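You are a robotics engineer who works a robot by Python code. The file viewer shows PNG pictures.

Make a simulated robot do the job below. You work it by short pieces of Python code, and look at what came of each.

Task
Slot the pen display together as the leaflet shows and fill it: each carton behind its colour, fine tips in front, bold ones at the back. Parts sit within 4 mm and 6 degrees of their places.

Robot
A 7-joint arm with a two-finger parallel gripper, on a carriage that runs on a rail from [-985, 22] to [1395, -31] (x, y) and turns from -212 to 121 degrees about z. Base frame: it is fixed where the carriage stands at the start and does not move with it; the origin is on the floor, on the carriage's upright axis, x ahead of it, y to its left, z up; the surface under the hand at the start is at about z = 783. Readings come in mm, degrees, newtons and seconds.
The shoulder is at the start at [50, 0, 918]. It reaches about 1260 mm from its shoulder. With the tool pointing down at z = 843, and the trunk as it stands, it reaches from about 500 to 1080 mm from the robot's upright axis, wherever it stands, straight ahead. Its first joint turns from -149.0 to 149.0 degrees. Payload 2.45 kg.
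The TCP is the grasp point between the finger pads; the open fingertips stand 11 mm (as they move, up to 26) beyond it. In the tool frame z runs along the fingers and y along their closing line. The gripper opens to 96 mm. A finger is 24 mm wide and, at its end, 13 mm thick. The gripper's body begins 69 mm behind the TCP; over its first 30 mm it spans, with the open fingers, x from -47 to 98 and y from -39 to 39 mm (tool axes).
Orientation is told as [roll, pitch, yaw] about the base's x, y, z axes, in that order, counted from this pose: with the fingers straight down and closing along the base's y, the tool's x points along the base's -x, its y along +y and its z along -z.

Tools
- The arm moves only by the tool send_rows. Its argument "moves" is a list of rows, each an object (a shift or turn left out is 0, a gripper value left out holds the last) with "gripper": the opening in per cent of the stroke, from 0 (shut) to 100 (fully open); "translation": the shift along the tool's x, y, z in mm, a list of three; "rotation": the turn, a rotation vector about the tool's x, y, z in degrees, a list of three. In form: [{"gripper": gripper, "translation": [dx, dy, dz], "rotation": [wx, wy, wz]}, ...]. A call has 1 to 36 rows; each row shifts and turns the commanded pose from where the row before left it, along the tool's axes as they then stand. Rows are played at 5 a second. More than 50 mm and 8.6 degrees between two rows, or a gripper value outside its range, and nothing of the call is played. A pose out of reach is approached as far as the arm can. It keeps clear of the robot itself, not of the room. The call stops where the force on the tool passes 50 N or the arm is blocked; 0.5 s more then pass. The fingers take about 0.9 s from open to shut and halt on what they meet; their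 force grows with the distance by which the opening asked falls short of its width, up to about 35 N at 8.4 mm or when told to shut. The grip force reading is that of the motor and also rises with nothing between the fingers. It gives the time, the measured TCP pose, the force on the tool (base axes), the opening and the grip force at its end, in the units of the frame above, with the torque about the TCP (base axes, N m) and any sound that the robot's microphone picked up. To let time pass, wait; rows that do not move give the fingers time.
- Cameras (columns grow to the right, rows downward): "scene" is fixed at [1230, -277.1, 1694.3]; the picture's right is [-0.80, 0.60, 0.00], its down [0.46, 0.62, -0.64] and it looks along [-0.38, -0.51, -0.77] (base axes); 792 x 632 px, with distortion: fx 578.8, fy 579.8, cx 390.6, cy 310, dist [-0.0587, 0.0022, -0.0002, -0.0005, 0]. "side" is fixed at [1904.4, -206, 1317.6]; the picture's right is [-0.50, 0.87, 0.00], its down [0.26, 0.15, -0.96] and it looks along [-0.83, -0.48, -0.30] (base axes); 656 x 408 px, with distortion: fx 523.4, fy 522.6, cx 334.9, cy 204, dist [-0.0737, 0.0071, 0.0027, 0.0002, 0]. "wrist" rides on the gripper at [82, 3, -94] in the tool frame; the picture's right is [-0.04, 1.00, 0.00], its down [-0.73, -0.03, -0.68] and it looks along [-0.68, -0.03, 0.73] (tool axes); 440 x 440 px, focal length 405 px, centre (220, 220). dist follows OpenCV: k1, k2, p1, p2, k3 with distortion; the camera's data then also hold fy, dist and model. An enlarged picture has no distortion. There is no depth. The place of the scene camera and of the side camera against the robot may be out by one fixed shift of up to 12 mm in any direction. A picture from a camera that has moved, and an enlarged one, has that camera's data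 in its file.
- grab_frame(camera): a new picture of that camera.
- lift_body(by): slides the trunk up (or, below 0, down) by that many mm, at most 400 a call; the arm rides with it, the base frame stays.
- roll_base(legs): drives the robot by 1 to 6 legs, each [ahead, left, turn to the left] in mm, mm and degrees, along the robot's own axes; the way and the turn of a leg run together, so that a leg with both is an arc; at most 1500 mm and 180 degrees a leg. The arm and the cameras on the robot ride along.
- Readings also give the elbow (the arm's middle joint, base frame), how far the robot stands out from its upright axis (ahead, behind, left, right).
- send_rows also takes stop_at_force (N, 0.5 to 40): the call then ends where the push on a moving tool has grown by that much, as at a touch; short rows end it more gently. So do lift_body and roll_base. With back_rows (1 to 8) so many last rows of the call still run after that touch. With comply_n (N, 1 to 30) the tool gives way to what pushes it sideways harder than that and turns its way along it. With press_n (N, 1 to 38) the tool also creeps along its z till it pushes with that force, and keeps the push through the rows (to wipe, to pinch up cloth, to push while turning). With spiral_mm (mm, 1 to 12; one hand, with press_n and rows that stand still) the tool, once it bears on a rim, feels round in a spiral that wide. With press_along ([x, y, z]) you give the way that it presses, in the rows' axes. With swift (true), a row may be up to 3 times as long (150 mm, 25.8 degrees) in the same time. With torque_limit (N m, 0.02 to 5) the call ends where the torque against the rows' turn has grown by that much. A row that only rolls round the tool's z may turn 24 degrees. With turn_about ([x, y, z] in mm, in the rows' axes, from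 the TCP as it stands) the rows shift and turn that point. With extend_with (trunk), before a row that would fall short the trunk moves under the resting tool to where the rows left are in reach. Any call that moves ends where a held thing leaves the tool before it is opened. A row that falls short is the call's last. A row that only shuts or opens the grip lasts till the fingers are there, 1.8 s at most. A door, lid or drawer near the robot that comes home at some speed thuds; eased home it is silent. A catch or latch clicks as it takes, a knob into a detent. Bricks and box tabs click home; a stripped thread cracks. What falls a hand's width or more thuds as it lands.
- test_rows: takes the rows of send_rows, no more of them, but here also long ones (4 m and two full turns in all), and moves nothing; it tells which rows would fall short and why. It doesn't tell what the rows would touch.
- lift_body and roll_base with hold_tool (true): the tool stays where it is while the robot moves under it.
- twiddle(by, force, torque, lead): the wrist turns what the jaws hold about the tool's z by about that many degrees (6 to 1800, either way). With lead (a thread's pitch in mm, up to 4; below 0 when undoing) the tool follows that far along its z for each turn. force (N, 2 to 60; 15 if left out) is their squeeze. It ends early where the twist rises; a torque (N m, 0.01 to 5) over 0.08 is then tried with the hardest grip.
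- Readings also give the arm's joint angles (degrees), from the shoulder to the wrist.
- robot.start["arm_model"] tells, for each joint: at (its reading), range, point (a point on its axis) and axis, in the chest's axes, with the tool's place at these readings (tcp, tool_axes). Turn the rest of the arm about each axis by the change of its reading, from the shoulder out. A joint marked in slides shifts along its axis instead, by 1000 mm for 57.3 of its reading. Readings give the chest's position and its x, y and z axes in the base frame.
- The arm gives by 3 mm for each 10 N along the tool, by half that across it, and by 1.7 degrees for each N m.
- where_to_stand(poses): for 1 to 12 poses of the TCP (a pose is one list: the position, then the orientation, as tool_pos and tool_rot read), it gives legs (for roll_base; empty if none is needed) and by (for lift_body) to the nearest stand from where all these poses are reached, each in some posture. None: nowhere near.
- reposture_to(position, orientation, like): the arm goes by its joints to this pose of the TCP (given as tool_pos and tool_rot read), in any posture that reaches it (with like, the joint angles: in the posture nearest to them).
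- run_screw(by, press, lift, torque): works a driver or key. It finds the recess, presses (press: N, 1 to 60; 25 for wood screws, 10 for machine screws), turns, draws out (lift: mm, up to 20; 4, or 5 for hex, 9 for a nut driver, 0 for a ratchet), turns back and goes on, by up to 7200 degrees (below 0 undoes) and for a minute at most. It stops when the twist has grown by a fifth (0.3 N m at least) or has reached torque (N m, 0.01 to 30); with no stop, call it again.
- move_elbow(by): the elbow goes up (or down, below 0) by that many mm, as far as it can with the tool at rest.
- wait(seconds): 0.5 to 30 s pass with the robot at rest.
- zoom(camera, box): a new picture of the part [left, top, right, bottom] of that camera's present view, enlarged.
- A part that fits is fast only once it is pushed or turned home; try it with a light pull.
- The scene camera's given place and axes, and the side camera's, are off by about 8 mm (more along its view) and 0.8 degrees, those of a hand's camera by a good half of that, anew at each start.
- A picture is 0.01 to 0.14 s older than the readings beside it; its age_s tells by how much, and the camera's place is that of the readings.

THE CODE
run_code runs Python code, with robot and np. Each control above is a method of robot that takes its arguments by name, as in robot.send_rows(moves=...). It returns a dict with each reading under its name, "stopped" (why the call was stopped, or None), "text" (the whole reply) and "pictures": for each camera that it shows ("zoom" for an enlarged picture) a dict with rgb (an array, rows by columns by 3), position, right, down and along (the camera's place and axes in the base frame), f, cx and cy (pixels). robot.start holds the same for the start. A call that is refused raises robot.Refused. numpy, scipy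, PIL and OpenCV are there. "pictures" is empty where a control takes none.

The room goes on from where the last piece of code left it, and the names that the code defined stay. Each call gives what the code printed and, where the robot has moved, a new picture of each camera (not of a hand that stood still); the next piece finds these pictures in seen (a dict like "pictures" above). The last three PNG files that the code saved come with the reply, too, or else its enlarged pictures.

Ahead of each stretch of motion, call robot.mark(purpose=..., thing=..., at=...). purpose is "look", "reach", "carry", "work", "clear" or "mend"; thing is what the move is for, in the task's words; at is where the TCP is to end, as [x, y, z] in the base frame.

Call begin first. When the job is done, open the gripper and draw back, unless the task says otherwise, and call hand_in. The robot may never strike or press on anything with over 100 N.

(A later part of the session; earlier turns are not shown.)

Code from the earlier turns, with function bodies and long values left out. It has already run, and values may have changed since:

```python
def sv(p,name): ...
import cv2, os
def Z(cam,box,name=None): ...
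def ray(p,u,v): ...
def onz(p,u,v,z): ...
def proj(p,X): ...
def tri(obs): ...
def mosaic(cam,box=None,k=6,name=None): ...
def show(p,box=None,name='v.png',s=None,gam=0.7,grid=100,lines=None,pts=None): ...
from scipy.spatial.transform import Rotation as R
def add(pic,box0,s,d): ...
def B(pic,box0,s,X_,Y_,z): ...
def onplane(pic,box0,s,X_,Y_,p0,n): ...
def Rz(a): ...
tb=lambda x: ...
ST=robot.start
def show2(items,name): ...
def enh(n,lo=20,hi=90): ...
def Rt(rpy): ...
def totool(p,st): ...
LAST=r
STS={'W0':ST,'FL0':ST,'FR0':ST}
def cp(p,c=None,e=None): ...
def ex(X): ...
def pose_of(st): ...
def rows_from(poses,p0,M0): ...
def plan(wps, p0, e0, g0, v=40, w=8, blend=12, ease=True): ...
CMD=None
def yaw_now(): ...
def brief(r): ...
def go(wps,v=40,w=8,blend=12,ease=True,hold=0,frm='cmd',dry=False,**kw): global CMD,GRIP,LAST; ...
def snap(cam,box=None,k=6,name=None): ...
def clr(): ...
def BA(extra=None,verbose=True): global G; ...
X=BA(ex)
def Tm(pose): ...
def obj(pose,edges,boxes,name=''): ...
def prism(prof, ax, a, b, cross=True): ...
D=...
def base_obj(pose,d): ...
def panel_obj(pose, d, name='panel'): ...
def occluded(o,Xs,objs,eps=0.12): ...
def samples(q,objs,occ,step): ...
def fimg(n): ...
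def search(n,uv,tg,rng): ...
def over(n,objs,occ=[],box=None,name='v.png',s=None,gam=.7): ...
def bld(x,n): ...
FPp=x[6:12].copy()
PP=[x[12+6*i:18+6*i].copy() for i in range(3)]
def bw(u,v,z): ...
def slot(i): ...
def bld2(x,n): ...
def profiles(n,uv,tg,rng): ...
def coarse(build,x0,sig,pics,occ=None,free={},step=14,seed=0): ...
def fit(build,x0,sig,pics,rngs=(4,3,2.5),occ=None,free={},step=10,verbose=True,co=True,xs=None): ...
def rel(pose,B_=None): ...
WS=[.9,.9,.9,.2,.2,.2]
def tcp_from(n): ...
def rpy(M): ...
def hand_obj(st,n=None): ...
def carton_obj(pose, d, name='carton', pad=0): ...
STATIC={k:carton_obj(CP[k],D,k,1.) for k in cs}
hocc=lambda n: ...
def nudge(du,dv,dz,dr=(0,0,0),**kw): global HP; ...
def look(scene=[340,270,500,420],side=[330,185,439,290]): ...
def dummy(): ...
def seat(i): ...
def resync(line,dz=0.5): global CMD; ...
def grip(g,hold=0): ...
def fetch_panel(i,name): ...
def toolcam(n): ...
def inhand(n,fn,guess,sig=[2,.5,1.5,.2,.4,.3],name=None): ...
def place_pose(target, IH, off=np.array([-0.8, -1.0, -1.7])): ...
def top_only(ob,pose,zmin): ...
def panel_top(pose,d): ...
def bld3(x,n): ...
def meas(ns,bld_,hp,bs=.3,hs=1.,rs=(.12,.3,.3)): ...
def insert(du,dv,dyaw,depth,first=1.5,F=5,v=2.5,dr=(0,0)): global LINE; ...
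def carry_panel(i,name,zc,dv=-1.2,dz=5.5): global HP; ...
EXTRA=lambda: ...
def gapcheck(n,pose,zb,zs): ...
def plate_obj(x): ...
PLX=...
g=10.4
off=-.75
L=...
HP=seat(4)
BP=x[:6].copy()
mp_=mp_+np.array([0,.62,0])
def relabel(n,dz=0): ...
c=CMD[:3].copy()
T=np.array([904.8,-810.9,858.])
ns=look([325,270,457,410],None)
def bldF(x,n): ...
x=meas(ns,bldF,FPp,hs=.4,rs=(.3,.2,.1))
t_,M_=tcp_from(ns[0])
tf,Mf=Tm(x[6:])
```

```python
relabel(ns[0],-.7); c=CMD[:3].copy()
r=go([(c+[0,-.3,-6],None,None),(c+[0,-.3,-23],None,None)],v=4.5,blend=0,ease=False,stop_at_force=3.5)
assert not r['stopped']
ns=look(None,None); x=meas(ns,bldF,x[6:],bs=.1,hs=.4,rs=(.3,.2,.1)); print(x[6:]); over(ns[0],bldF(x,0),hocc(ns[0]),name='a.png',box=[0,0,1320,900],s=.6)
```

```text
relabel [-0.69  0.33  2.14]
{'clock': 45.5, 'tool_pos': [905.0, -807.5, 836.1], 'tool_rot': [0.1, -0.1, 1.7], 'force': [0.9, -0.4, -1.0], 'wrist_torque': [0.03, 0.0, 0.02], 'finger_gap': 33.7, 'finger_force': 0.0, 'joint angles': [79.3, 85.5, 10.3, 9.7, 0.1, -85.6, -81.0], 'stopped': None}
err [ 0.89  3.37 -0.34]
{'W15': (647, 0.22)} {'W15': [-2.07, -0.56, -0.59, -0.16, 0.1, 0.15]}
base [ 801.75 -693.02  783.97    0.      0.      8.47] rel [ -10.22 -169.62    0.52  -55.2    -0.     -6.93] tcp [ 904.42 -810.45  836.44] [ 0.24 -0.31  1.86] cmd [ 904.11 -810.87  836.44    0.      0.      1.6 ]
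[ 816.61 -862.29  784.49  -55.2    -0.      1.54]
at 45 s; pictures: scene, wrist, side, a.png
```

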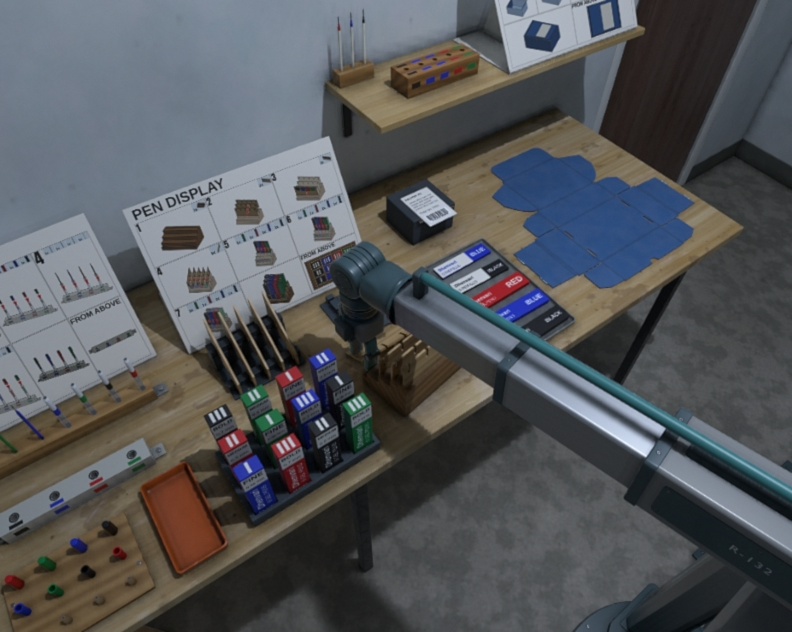

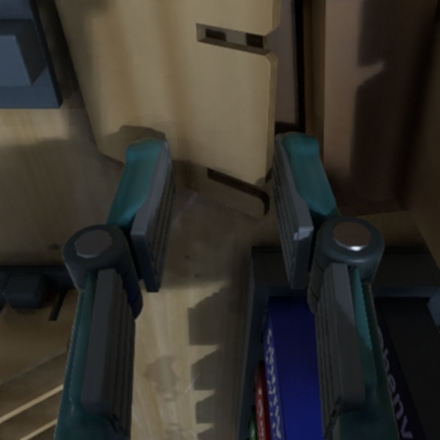

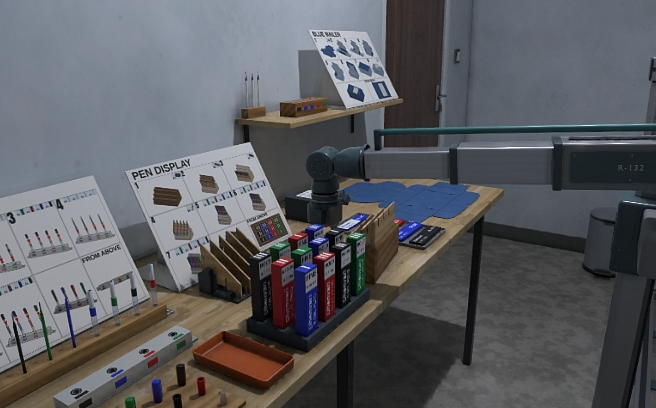

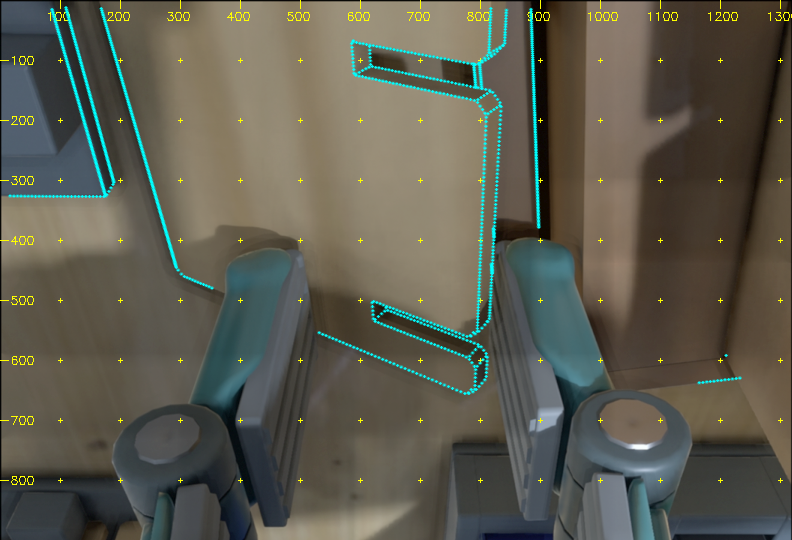

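```python
relabel(ns[0])
W_=[]
for th,o in [(34.8,13.3),(40,12.6),(45,12.2),(50,12),(55,12.3),(60,13.2),(65,14.4),(70,15.8),(74,16.8),(77.5,17.5)]:
    a=np.radians(th); w=4*np.sin(a)+77.2*np.cos(a)
    W_.append(([904.2-(66-w)*.03,-870.46+w-16.85,783.6+77.2*np.sin(a)-o+22.3],-1.5,None))
print([w[0] for w in W_][0],W_[-1])
robot.mark(purpose='work',thing='front panel',at=np.round(W_[-1][0],1).tolist())
r=go(W_,v=4.5,w=1.5,blend=0,ease=False,stop_at_force=9)
ns=look([325,270,457,410],None); show(ns[1],name='b.png',s=1)
```

```text
relabel [ 0.32  0.42 -0.  ]
[np.float64(904.1902671964758), np.float64(-821.6344267841404), np.float64(836.6590874252381)] ([np.float64(902.8384296667351), np.float64(-866.6956777754988), np.float64(863.7700517496588)], -1.5, None)
{'clock': 49.1, 'tool_pos': [902.7, -863.1, 863.3], 'tool_rot': [0.1, -0.2, -1.5], 'force': [0.5, 0.3, 0.2], 'wrist_torque': [-0.02, -0.04, 0.0], 'finger_gap': 33.7, 'finger_force': 0.0, 'joint angles': [80.1, 87.6, 11.9, 11.2, 0.1, -87.7, -78.4], 'stopped': None}
err [-0.14  3.6  -0.47]
at 49 s; pictures: scene, wrist, side, b.png
```

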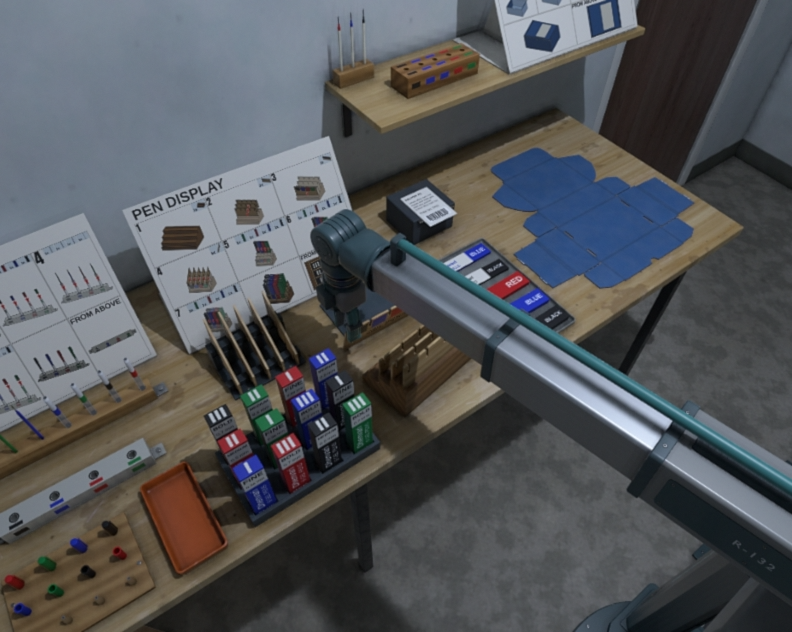

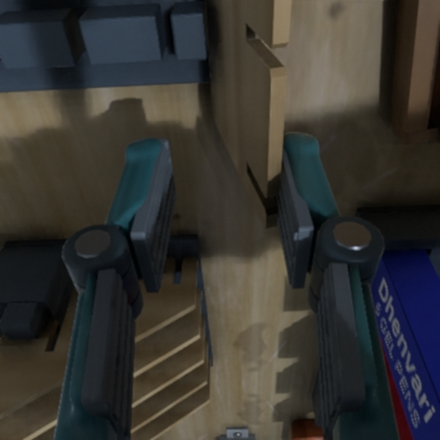

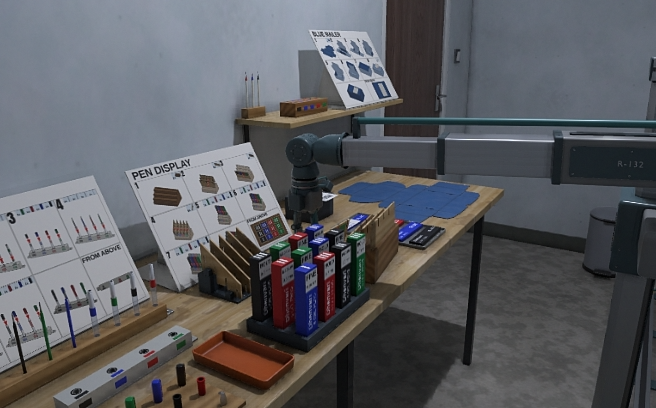

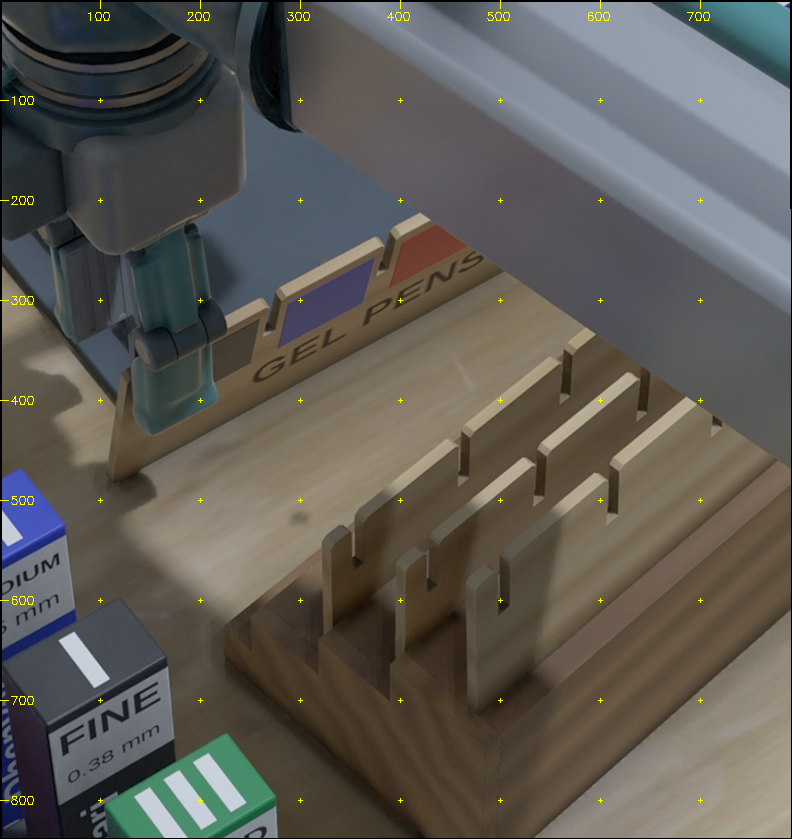

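```python
def arm_obj(st):
    t,M=pose_of(st); w=t-M[:,2]*216; sh=np.array(st['chest position'])+[50,0,0]; a=w-sh; L=np.linalg.norm(a); a/=L
    s=np.cross([0,0,1],a); s/=np.linalg.norm(s); A=np.stack([a,s,np.cross(a,s)],1)
    return dict(E=np.zeros((0,2,3)),boxes=[(sh,A,np.array([0,-52,-55.]),np.array([L+45,52,100.]))],name='arm')
hocc=lambda n:([hand_obj(STS[n],n)]+([arm_obj(STS[n])] if n[0]!='W' else []) if n in STS and n!='W0' else [])+list(STATIC.values())
g0=np.array([816.5,-866.5,784.2,-12.5,0,-1.3])
x=meas(ns,bldF,g0,bs=.1,hs=2,rs=(1.5,.2,.7)); print(x[6:]); over(ns[0],bldF(x,0),hocc(ns[0]),name='a.png',box=[0,0,1320,900],s=.7); over(ns[1],bldF(x,0),hocc(ns[1]),name='b.png',box=[0,150,600,550],s=1.4)
```

```text
{'W16': (813, 0.28), 'S16': (220, 0.43)} {'W16': [-1.34, 0.17, 0.01, -0.13, 0.18, 0.08]}
base [ 801.73 -693.11  784.13   -0.03   -0.      8.47] rel [ -12.11 -173.55   -0.04  -13.25    0.06   -9.65] tcp [ 902.31 -865.79  862.72] [ 0.26 -0.25 -1.43] cmd [ 902.84 -866.7   863.77    0.      0.     -1.5 ]
[ 815.31 -866.56  784.08  -13.25    0.06   -1.18]
at 49 s; pictures: a.png, b.png
```

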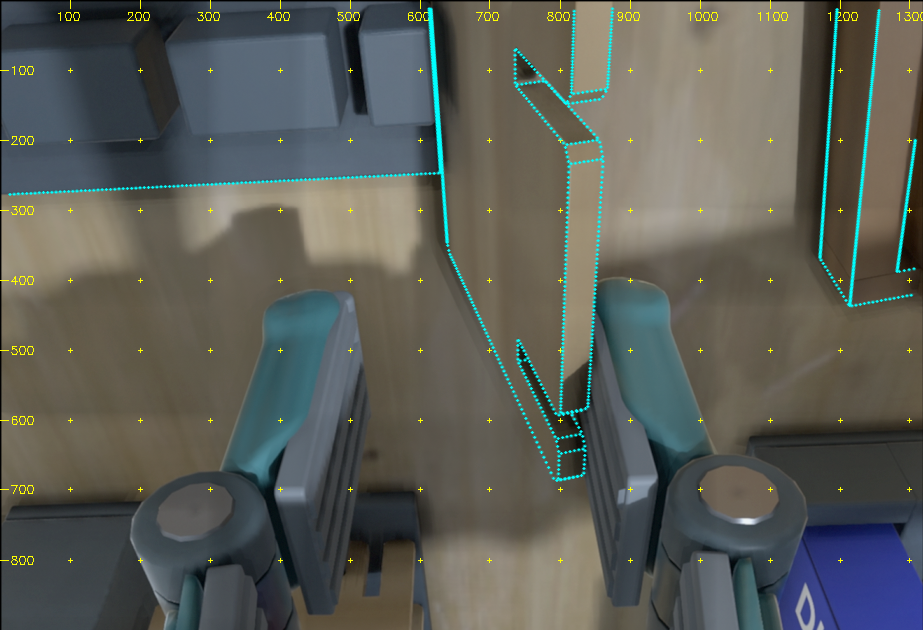

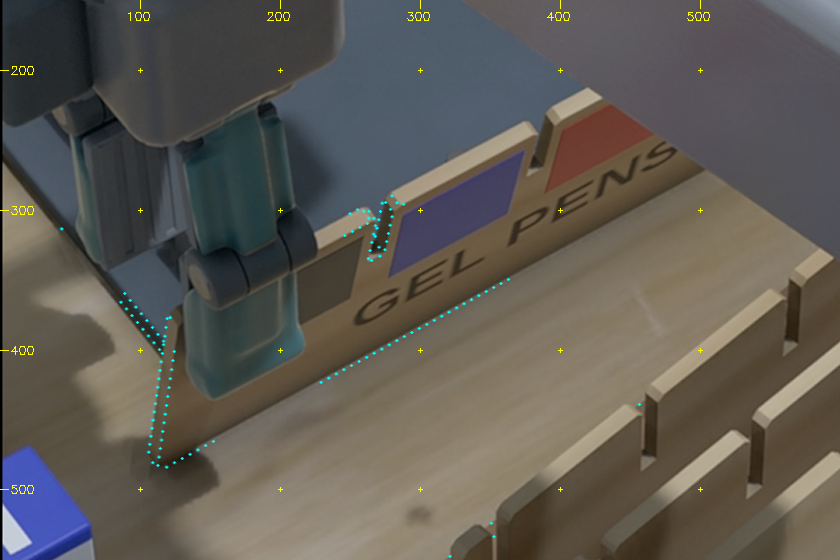

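```python
relabel(ns[0]); c=CMD[:3].copy()
T=np.array([815.6,-866.3,863.3])
robot.mark(purpose='reach',thing='front panel',at=T.tolist())
r=go([(c+[-8,-2,0.3],-1.3,None),(T,-1.3,None)],v=14,blend=3)
rows=[{'gripper':g} for g in (28,21,14,8,0,0)]
LAST=robot.send_rows(moves=rows); GRIP=0; brief(LAST)
ns=look([325,250,457,390],None); show(ns[1],name='b.png',s=1)
IH=inhand(ns[0],panel_top,[0,0,-79,0,0,0],[3,.5,1.5,.02,.4,.3]); print(IH)
```

```text
relabel [-0.53  0.9  -1.05]
{'clock': 51.1, 'tool_pos': [816.2, -866.0, 865.1], 'tool_rot': [0.1, -0.2, -1.5], 'force': [-1.0, -0.7, 1.0], 'wrist_torque': [0.0, -0.02, -0.01], 'finger_gap': 33.7, 'finger_force': 0.1, 'joint angles': [85.9, 87.7, 11.6, 10.9, 0.1, -87.8, -84.2], 'stopped': None}
err [0.6 0.3 1.8]
{'clock': 52.9, 'tool_pos': [816.2, -865.8, 865.0], 'tool_rot': [0.3, -0.1, -1.2], 'force': [-0.6, 1.1, -0.1], 'wrist_torque': [0.06, -0.04, -0.04], 'finger_gap': 4.1, 'finger_force': 32.8, 'joint angles': [85.9, 87.7, 11.6, 10.9, 0.1, -87.8, -84.6], 'stopped': None}
{'T': (395, 0.29)} {}
[ -5.15  -0.09 -80.72   0.     0.42  -0.17]
at 53 s; pictures: scene, wrist, side, b.png
```

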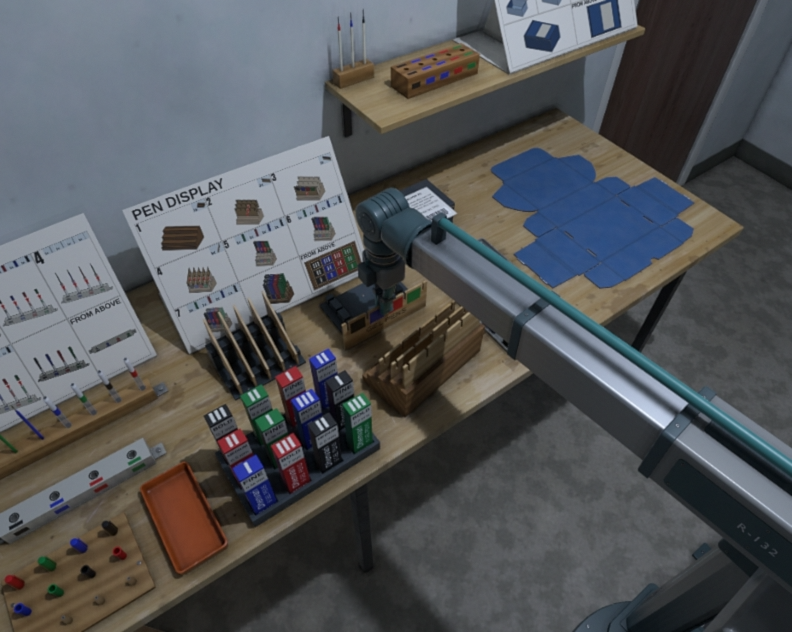

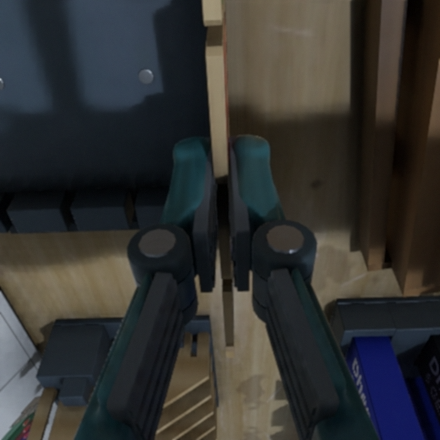

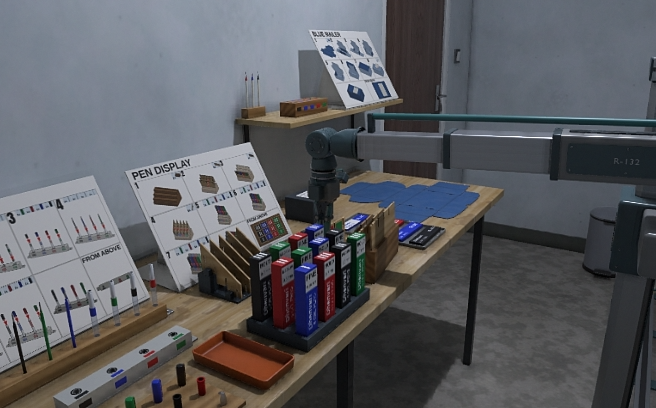

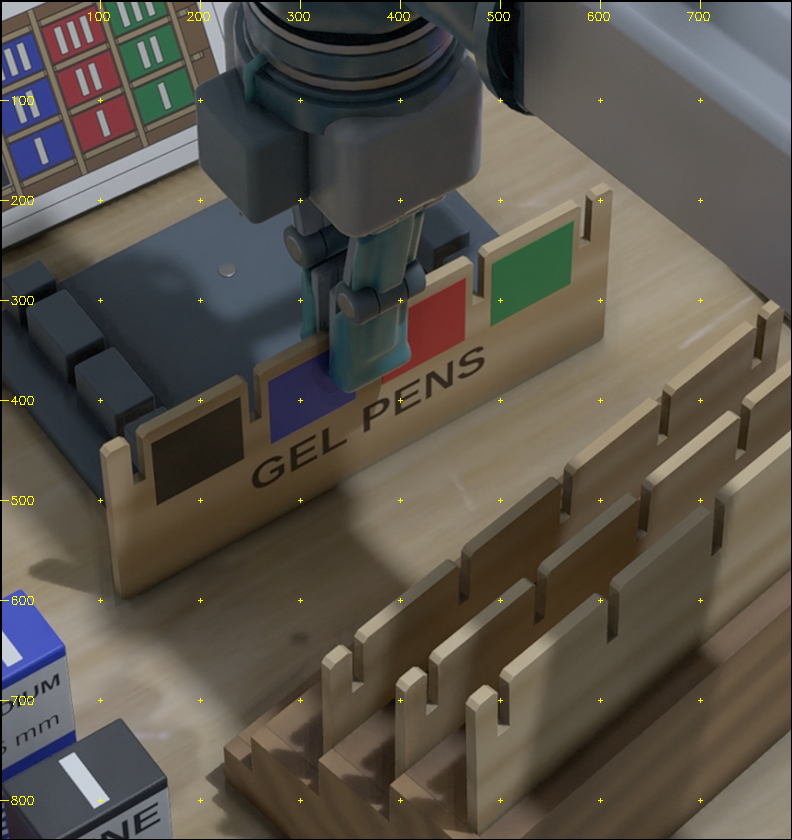

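```python
x=meas(ns,bldF,np.array([810.5,-866,784.1,0,0,-1.3]),bs=.1,hs=1.5,rs=(.3,.2,.4)); relabel(ns[0])
v,h=slot(1); HP=np.r_[bw(0,v-2.5,h+6.5),0,0,BP[5]-180]; T=place_pose(HP,IH,np.zeros(3)); c=CMD[:3].copy(); print(T); ya=BP[5]-180
robot.mark(purpose='carry',thing='front panel',at=(T-[0,0,22]).round(1).tolist())
go([(c+[0,1,45],None,0),([815,-868,975],-38,0),([814,-852,979],-125,0),([813,-815,973],-163,0),([T[0],T[1]-6,935],ya,0),([T[0],T[1]-1.5,T[2]+18],ya,0),(T,ya,0)],v=32,w=8.3,blend=5,hold=1)
EXTRA=lambda:[panel_top(seat(2),D),panel_top(seat(3),D)]
STATIC={k:v_ for k,v_ in STATIC.items() if k not in('pan2','pan3')}
ns=look([330,270,490,420],None); x=meas(ns,bld3,HP,hs=1.5,rs=(.15,.4,.3)); print(slot(1)); over(ns[0],bld3(x,0),hocc(ns[0]),name='a.png',box=[0,0,1320,1320],s=.7); over(ns[1],bld3(x,0),hocc(ns[1]),name='b.png',s=1.1)
```

```text
{'W17': (976, 0.33), 'S17': (350, 0.46)} {'W17': [-2.41, -1.1, 0.81, -0.54, 0.13, 0.08]}
base [ 801.82 -693.07  784.16   -0.02   -0.01    8.47] rel [ -15.53 -173.44   -0.68   -0.29   -0.27   -9.7 ] tcp [ 816.17 -866.5   864.26] [ 0.32 -0.68 -1.06] cmd [ 815.6 -866.3  863.3    0.     0.    -1.3]
relabel [ 0.57 -0.2   0.96]
[ 812.06 -796.93  890.69]
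{'clock': 58.4, 'tool_pos': [812.4, -794.9, 889.9], 'tool_rot': [-0.1, -0.2, -171.4], 'force': [0.0, 0.1, -0.3], 'wrist_torque': [0.01, -0.03, 0.01], 'finger_gap': 4.1, 'finger_force': 32.5, 'joint angles': [85.7, 89.3, 9.5, 8.9, -0.2, -89.4, 85.9], 'stopped': None}
err [ 0.34  2.03 -0.79]
{'W18': (726, 0.49), 'S18': (539, 0.26)} {'W18': [1.13, 1.04, -0.05, -0.13, 0.78, 0.65]}
base [ 801.88 -692.91  784.41   -0.03    0.      8.45] rel [  -2.3  -103.91   24.98    0.18   -0.36 -179.95] tcp [ 811.18 -796.32  890.99] [   0.82   -0.36 -171.35] cmd [ 812.06 -796.93  890.69    0.      0.   -171.53]
(np.float64(-101.64383277607969), np.float64(19.46005857742901))
at 58 s; pictures: scene, wrist, side, a.png, b.png
```

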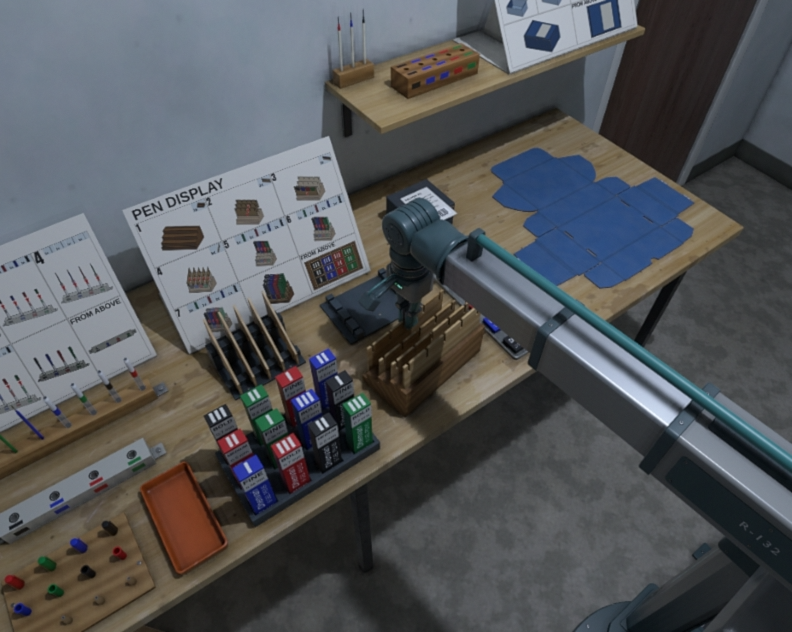

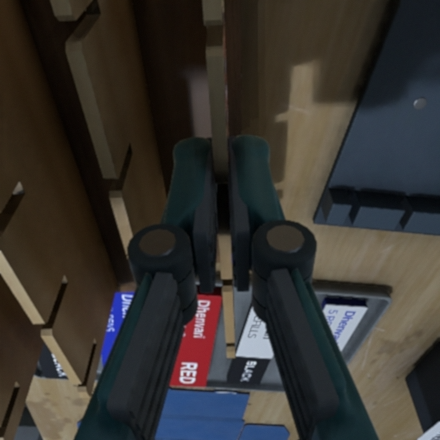

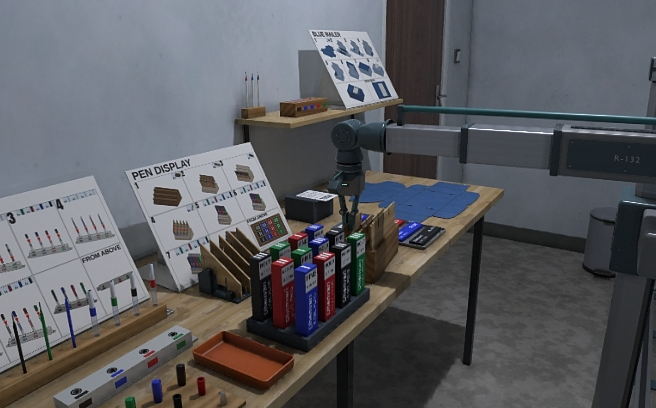

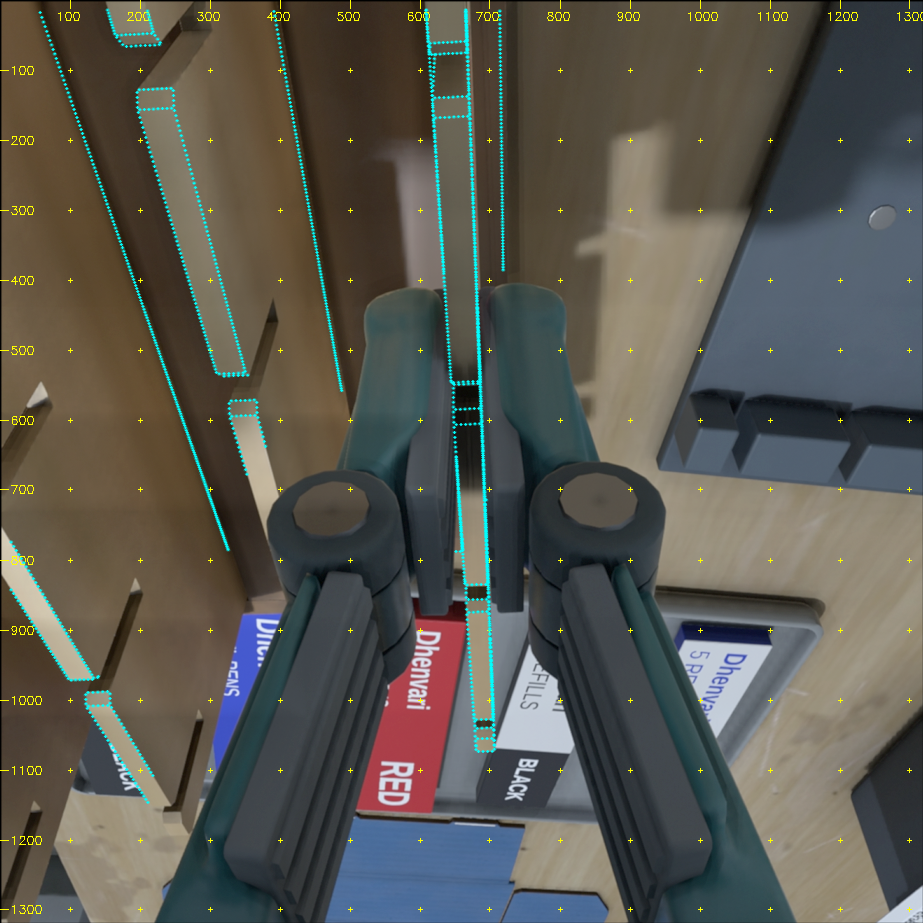

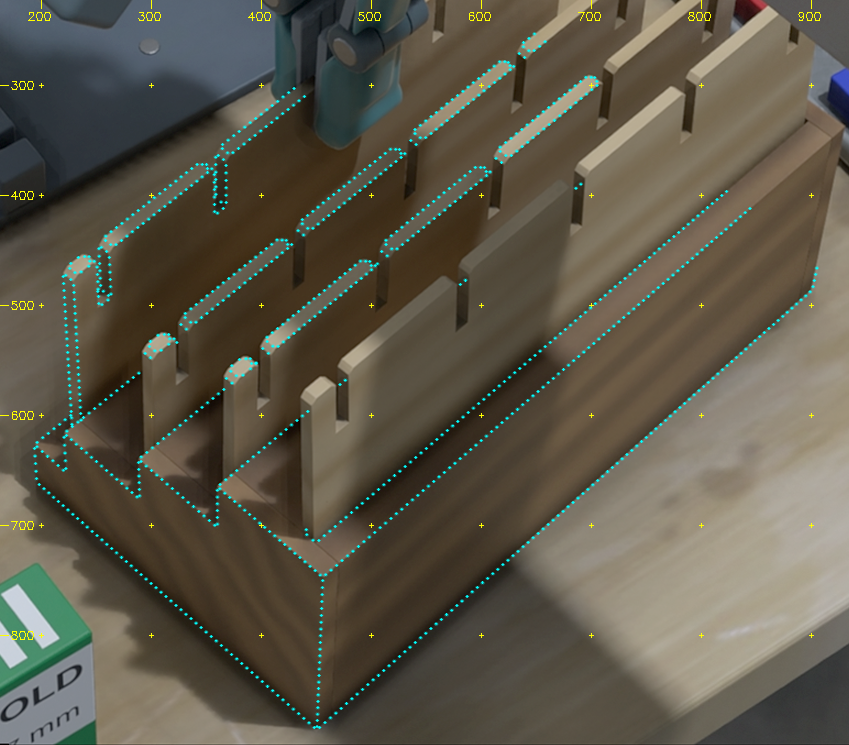

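```python
STATIC.pop('pan4',None)
LEAN={i:np.zeros(2) for i in (1,2,3,4)}   # du, roll
def seated(i,B_,a):
    v,h=slot(i); ro=np.radians(a[1])
    return np.r_[B_[:3]+Rz(B_[5])@[0.3+a[0],v+.25+np.sin(ro)*8,h-15.8],a[1],0,B_[5]]
def measG(ns,fn,hp,pans,extra=lambda:[],hsig=(1.5,1.5,1.5,.15,.4,.3),bs=.3,ls=1.):
    def b(x,n):
        o=[base_obj(x[:6],D)]+([fn(x[6:12],n)] if fn else [])
        return o+[panel_obj(seated(i,x[:6],x[12+2*j:14+2*j]),D) for j,i in enumerate(pans)]+extra()
    x=fit(b,np.r_[BP,hp,np.concatenate([LEAN[i] for i in pans])],[bs,bs,.1,.02,.02,bs/3,*hsig]+[.25,ls]*len(pans),ns,occ=hocc,free={n:([1.5,1.5,1.5,.25,.25,.25] if n[0]=='W' else [.5,.5,.5,.02,.02,.02]) for n in ns if n[0]!='S'},step=12)
    for j,i in enumerate(pans): LEAN[i]=x[12+2*j:14+2*j].copy()
    print('base',x[:6],'rel',rel(x[6:12],x[:6]),'lean',x[12:])
    if ns[0][0]=='W': t_,M_=tcp_from(ns[0]); print('tcp',t_,rpy(M_),'cmd',CMD)
    return x,b(x,'')
hp_=lambda p,n:(panel_top if str(n)[:1]=='W' else panel_obj)(p,D)
HP=x[6:12].copy(); HP[3]=0
x,ob=measG(ns,hp_,HP,[2,3,4],lambda:[plate_obj(PLX)]); over(ns[0],ob,hocc(ns[0]),name='a.png',box=[0,0,1320,1320],s=.7,gam=.5)
```

```text
{'W18': (862, 0.41), 'S18': (773, 0.23)} {'W18': [2.12, 0.21, 0.8, -0.31, 0.28, 0.26]}
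base [ 801.83 -693.05  784.11   -0.03    0.01    8.4 ] rel [  -1.77 -103.55   25.07    0.1    -0.15 -179.95] lean [ 0.04 -0.14 -0.11 -0.09  0.24  2.32]
tcp [ 810.93 -796.27  890.03] [   0.18   -0.51 -171.4 ] cmd [ 812.06 -796.93  890.69    0.      0.   -171.53]
at 58 s; pictures: a.png
```

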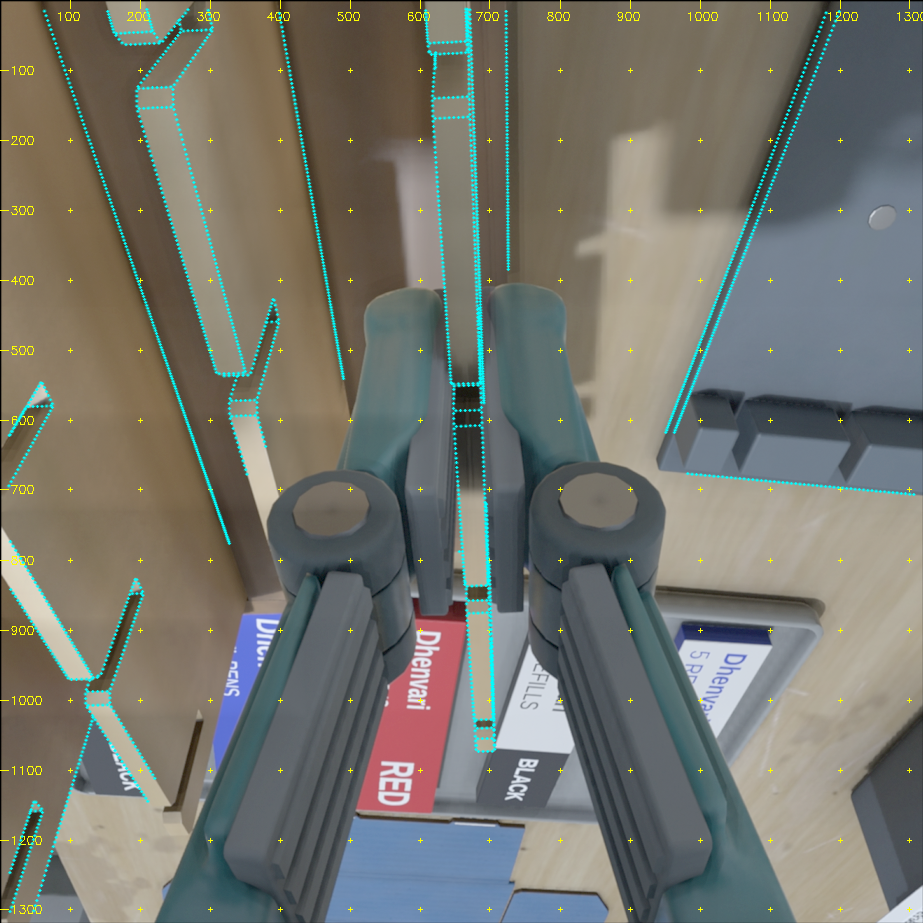

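```python
BP=x[:6].copy(); BP[3:5]=0; BP[5]=8.46
insert(1.9,2.45,0,25.5,first=1.2,v=2.2);
```

```text
{'clock': 61.8, 'tool_pos': [813.9, -792.4, 868.4], 'tool_rot': [-0.1, -0.1, -171.4], 'force': [0.1, 0.7, 0.0], 'wrist_torque': [-0.04, 0.02, -0.01], 'finger_gap': 4.1, 'finger_force': 32.5, 'joint angles': [85.6, 87.7, 9.4, 8.9, -0.1, -87.8, 86.0], 'stopped': "stopped in row 13: the force on the tool changed by as much as was asked; the commanded pose now lies on the row's line, as far along as the tool got"}
err [0.32 1.83 3.21]
went down 21.5
at 62 s; pictures: scene, wrist, side
```

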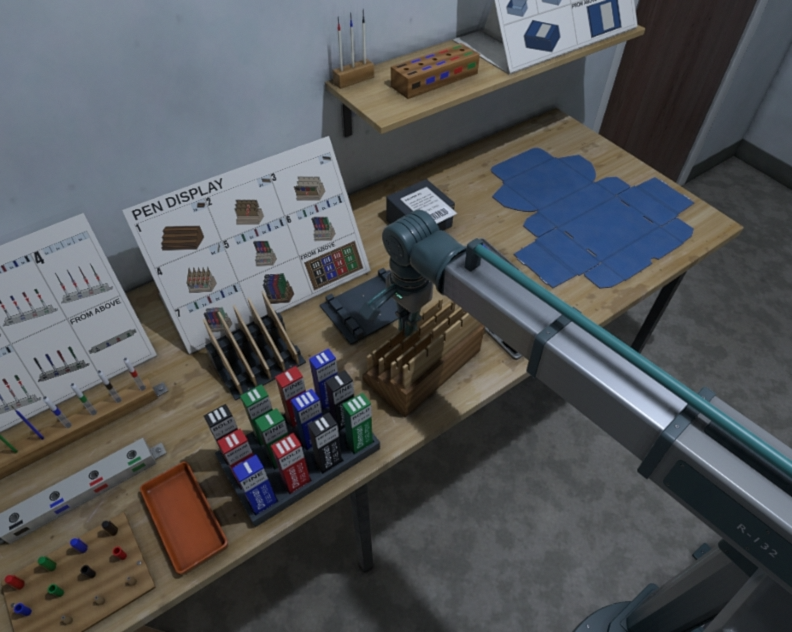

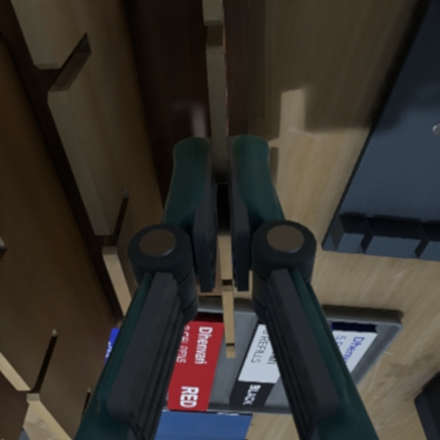

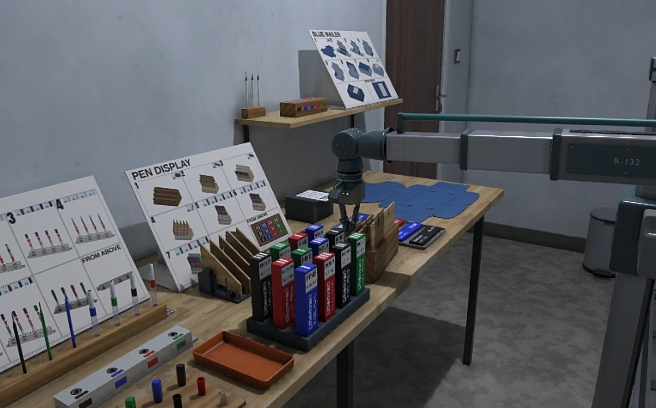

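```python
ns=look([330,270,490,420],None); HP=seat(1); HP[5]-=180
x,ob=measG(ns,hp_,HP,[2,3,4],lambda:[plate_obj(PLX)],hsig=(.5,.5,1,.15,.4,.3)); relabel(ns[0])
D.update(dL=112.4,dH=108.3,dF=35.,dS=20.,dw=4.5,dc=1.6,dz=19.7)
def div_obj(pose,d,name='div'): # x toward the low front end, origin between slits 2 and 3 at the front teeth's foot
    L,t,c,w,p,s=d['dL']/2,d['pt']/2,d['dc'],d['dw']/2,d['pv'],d['dz']
    bot=[0,0,s,2*s,2*s]; xs=[1.5*p,.5*p,-.5*p,-1.5*p]; tops=[d['dS']+s*i for i in range(4)]
    prof=[(-L,d['dH']),(L,d['dF']),(L,c),(L-c,0)]
    for i in range(4):
        prof+=[(xs[i]+w+c,bot[i]),(xs[i]+w,bot[i]+c),(xs[i]+w,tops[i]),(xs[i]-w,tops[i]),(xs[i]-w,bot[i+1]+c),(xs[i]-w-c,bot[i+1])]
    prof+=[(-L+c,2*s),(-L,2*s+c)]
    ob=obj(pose,prism(prof,1,-t,t),[],name); tt,M=Tm(pose); top=lambda x:d['dH']+(d['dF']-d['dH'])*(x+L)/(2*L)
    ed=[L]+[e for i in range(4) for e in (xs[i]+w,xs[i]-w)]+[-L]
    for i in range(5): ob['boxes'].append((tt,M,np.array([ed[2*i+1],-t,bot[i]+c]),np.array([ed[2*i],t,top(ed[2*i])])))
    an=np.arctan2(d['dH']-d['dF'],2*L); Ms=M@R.from_euler('y',an).as_matrix(); o=tt+M@[0,0,top(0)]; hl=L/np.cos(an)
    ob['boxes'].append((o,Ms,np.array([-hl+12,-t,-17.]),np.array([hl,t,0.]))); ob['boxes'].append((o,Ms,np.array([-hl+3,-t,-4.]),np.array([hl,t,0.])))
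    return ob
DP=[np.r_[(X['d%d_top'%i][:2]+np.array([1.3,56.2])),790.,0,0,88.7] for i in range(5)]
dk2=['dL','dH','dF','dS','dw','dc','dz']
def bldD(x,n):
    d=dict(D); d.update(zip(dk2,x[30:])); return [div_obj(x[6*i:6*i+6],d) for i in range(5)]
xd=fit(bldD,np.r_[np.concatenate(DP),[D[k] for k in dk2]],np.r_[np.tile([.6,.6,.5,.5,.1,.2],5),[.6,.6,.6,.6,.2,.3,.2]],['S0','D0','W1'],occ=lambda n:list(STATIC.values()),free={'W1':WS,'D0':[.5,.5,.5,.02,.02,.02]},step=12)
print(xd[:30].reshape(5,6),dict(zip(dk2,xd[30:].round(2))))
over('W1',bldD(xd,0),name='a.png',s=1.2); over('D0',bldD(xd,0),list(STATIC.values()),name='b.png',s=2)
def nat(cam,u,v):
    p=dict(ST['pictures'][cam]); K=np.array([[p['f'],0,p['cx']],[0,p['fy'],p['cy']],[0,0,1]]); a=cv2.undistortPoints(np.array([[[u,v]]],float),K,np.array(p['dist']))[0,0]
    p.update(cam=cam); return (cp(p),p['cx']+a[0]*p['f'],p['cy']+a[1]*p['f'])
print(tri([nat('scene',123,210),nat('side',125,171)]),tri([nat('scene',331,138),nat('side',251,142)]),onz(*nat('scene',191,353),784))
```

```text
{'W19': (896, 0.48), 'S19': (717, 0.22)} {'W19': [2.94, 0.79, 0.19, -0.14, 0.29, 0.22]}
base [ 801.82 -692.99  784.15   -0.02    0.01    8.42] rel [   0.54 -101.5     3.63   -0.02    0.02 -179.98] lean [ 0.03 -0.09 -0.08 -0.04  0.3   2.36]
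tcp [ 812.76 -794.03  868.66] [   0.2    -0.35 -171.36] cmd [ 813.58 -794.23  869.2     0.      0.   -171.53]
relabel [-0.82  0.2  -0.54]
{'S0': (727, 0.18), 'D0': (443, 0.18), 'W1': (788, 0.2)} {'W1': [-1.52, -0.72, 0.31, -0.12, 0.1, 0.1], 'D0': [-0.02, -0.18, -0.12, 0.01, 0.0, 0.0]}
[[1121.01 -946.27  790.14   -0.13    0.04   88.72]
 [1091.22 -945.65  790.25   -0.01    0.03   88.64]
 [1061.51 -944.92  790.26    0.02    0.01   88.57]
 [1031.86 -944.24  790.24   -0.01    0.03   88.6 ]
 [1002.14 -943.53  790.16   -0.      0.06   88.59]] {'dL': np.float64(112.55), 'dH': np.float64(108.29), 'dF': np.float64(34.61), 'dS': np.float64(20.21), 'dw': np.float64(4.42), 'dc': np.float64(1.73), 'dz': np.float64(19.88)}
(array([ 1153.81, -1183.93,  1047.55]), [0.9, 0.9]) (array([  740.21, -1152.06,  1047.22]), [1.9, 1.9]) [ 1160.02 -1039.97   784.  ]
at 62 s; pictures: a.png, b.png
```

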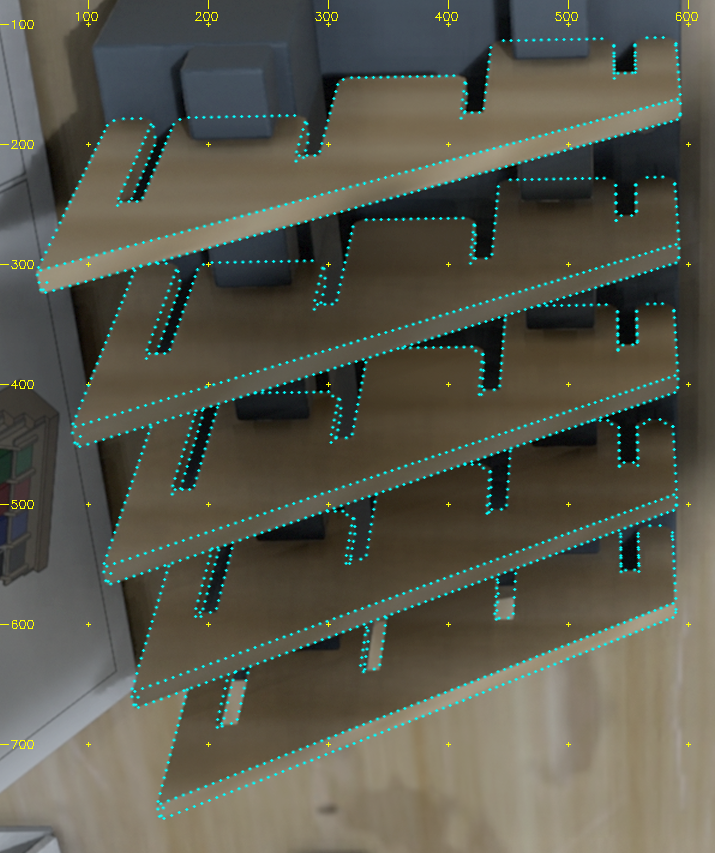

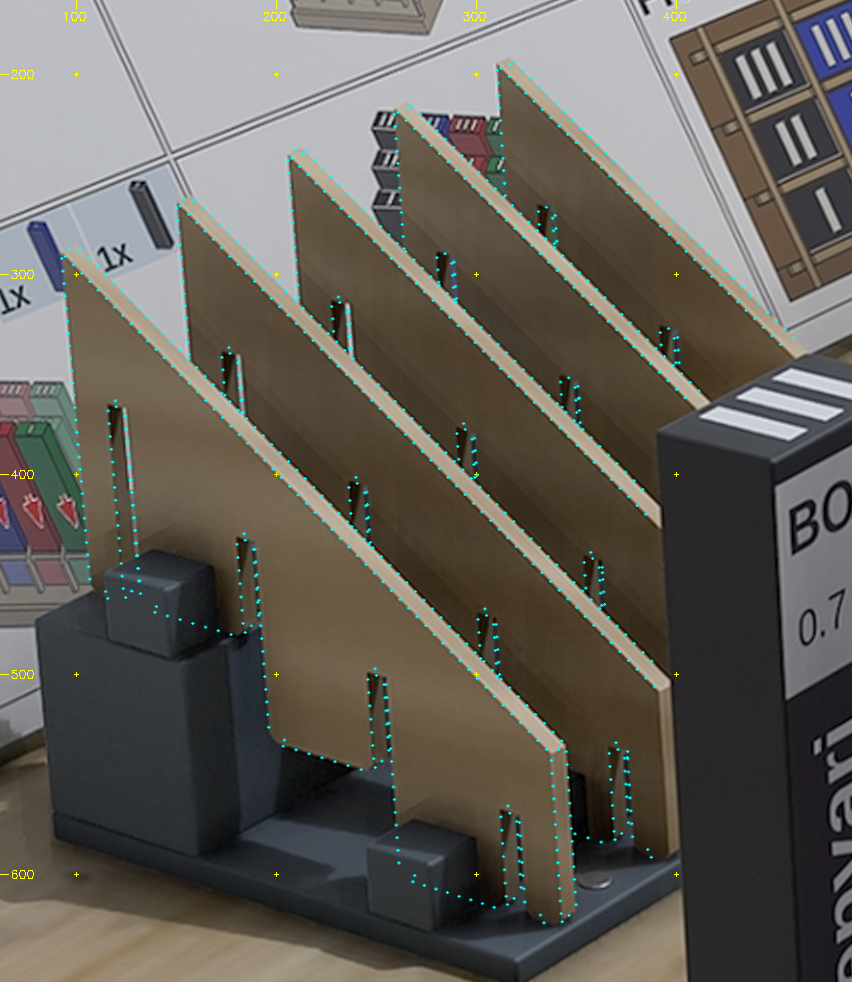

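```python
D.update(zip(dk2,xd[30:])); DP=[xd[6*i:6*i+6].copy() for i in range(5)]; BP=x[:6].copy(); BP[3:5]=0; BP[5]=8.45
robot.mark(purpose='clear',thing='front panel',at=[813,-800,905])
grip(14)
c=CMD[:3].copy(); p=DP[4]; T=np.r_[p[:2]+Rz(p[5])[:2,0]*.5,871.]
robot.mark(purpose='reach',thing='first divider',at=T.round(1).tolist())
wps=[(c+[0,0,32],None,14),([822,-830,935],-160,14),([950,-925,965],30,14),([T[0],T[1],945],p[5],14),(T+[0,0,32],p[5],14)]
try: go(wps,v=32,w=16,blend=6,hold=1)
except robot.Refused as e: print('refused',e)
```

```text
{'clock': 62.5, 'tool_pos': [813.9, -792.4, 868.3], 'tool_rot': [-0.1, -0.1, -171.4], 'force': [-0.2, -0.7, -0.3], 'wrist_torque': [-0.01, -0.03, 0.0], 'finger_gap': 13.0, 'finger_force': 0.1, 'joint angles': [85.6, 87.7, 9.4, 8.9, -0.2, -87.8, 86.0], 'stopped': None}
err [ 1.14  1.63 -0.36]
refused row 4 steps farther than a row can; nothing moved
at 63 s; pictures: scene, wrist, side
```

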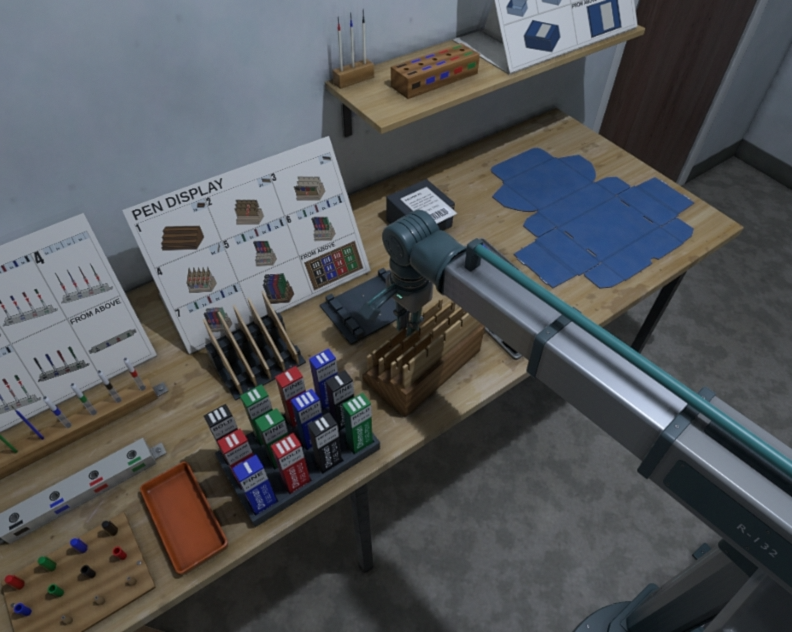

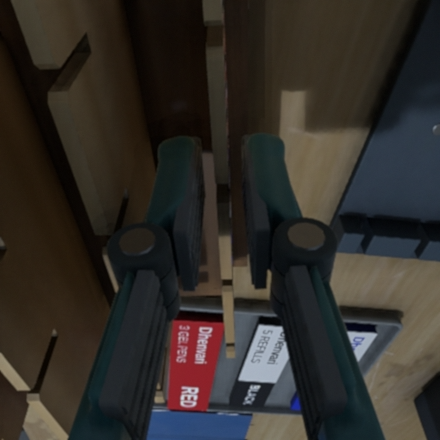

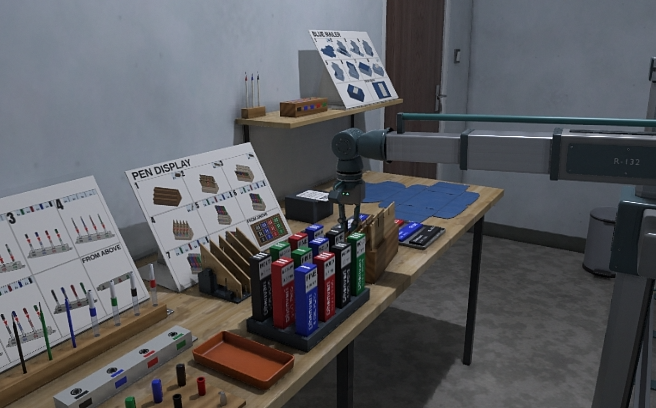

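```python
def go(wps,v=40,w=8.45,blend=12,ease=True,hold=0,frm='cmd',dry=False,quiet=False,**kw):
    global LAST,CMD,GRIP
    if frm=='meas' or CMD is None: p0=np.array(LAST['tool_pos'],float); e0=np.r_[LAST['tool_rot'][:2],yaw_now()]
    else: p0,e0=CMD[:3],CMD[3:6]
    poses,K=plan(wps,p0,e0,GRIP,v,w,blend,ease); poses+= [poses[-1]]*hold
    rows=rows_from(poses,p0,Rt(e0))
    if dry:
        print(len(rows),robot.test_rows(moves=rows[:36])['text']); return poses
    n=len(rows); parts=[rows] if n<=36 else [rows[:n-4],rows[n-4:]] if n<=40 else [rows[:36],rows[36:]]
    for part in parts:
        r=robot.send_rows(moves=part,**kw)
        if r['stopped']: break
    LAST=r; GRIP=K[6]; CMD=K[:6].copy() if not r['stopped'] else None
    if not quiet or r['stopped']: brief(r); print('rows',n,'err',np.array(r['tool_pos'])-K[:3])
    return r
wps=[(c+[0,0,30],None,14),([820,-822,930],-156,14),([950,-920,965],30,14),([T[0],T[1],925],p[5]-6,14),(T+[0,0,27],p[5],14)]
print(len(plan(wps,CMD[:3],CMD[3:],14,34,8.5,6)[0]))
go(wps,v=34,w=8.5,blend=6)
def rack_meas(ns,idx):
    b=lambda x,n:[div_obj(DP[i],D) for i in idx]
    fit(b,[0.],[1.],ns[:1],occ=lambda n:[hand_obj(STS[n],n)],free={ns[0]:[2,2,2,.3,.3,.3]}); t_,M_=tcp_from(ns[0]); print('tcp',t_,rpy(M_),'cmd',CMD); return b(0,0)
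ns=look(None,None); ob=rack_meas(ns,range(5)); over(ns[0],ob,[hand_obj(LAST,ns[0])],name='a.png',box=[0,0,1320,1320],s=.7,gam=.6)
```

```text
33
{'clock': 69.6, 'tool_pos': [1002.3, -940.5, 899.4], 'tool_rot': [0.3, 0.0, 88.4], 'force': [-0.1, -0.6, -0.4], 'wrist_torque': [0.0, -0.01, -0.01], 'finger_gap': 13.0, 'finger_force': 0.0, 'joint angles': [74.9, 89.9, 14.5, 14.1, -0.3, -90.0, -163.1], 'stopped': None}
rows 33 err [0.14 2.53 1.4 ]
{'W20': (763, 0.31)} {'W20': [2.3, -1.12, -0.64, -0.39, 0.11, 0.09]}
tcp [1001.01 -941.85  899.  ] [ 0.42 -0.38 88.43] cmd [1002.16 -943.03  898.      0.      0.     88.59]
at 70 s; pictures: scene, wrist, side, a.png
```

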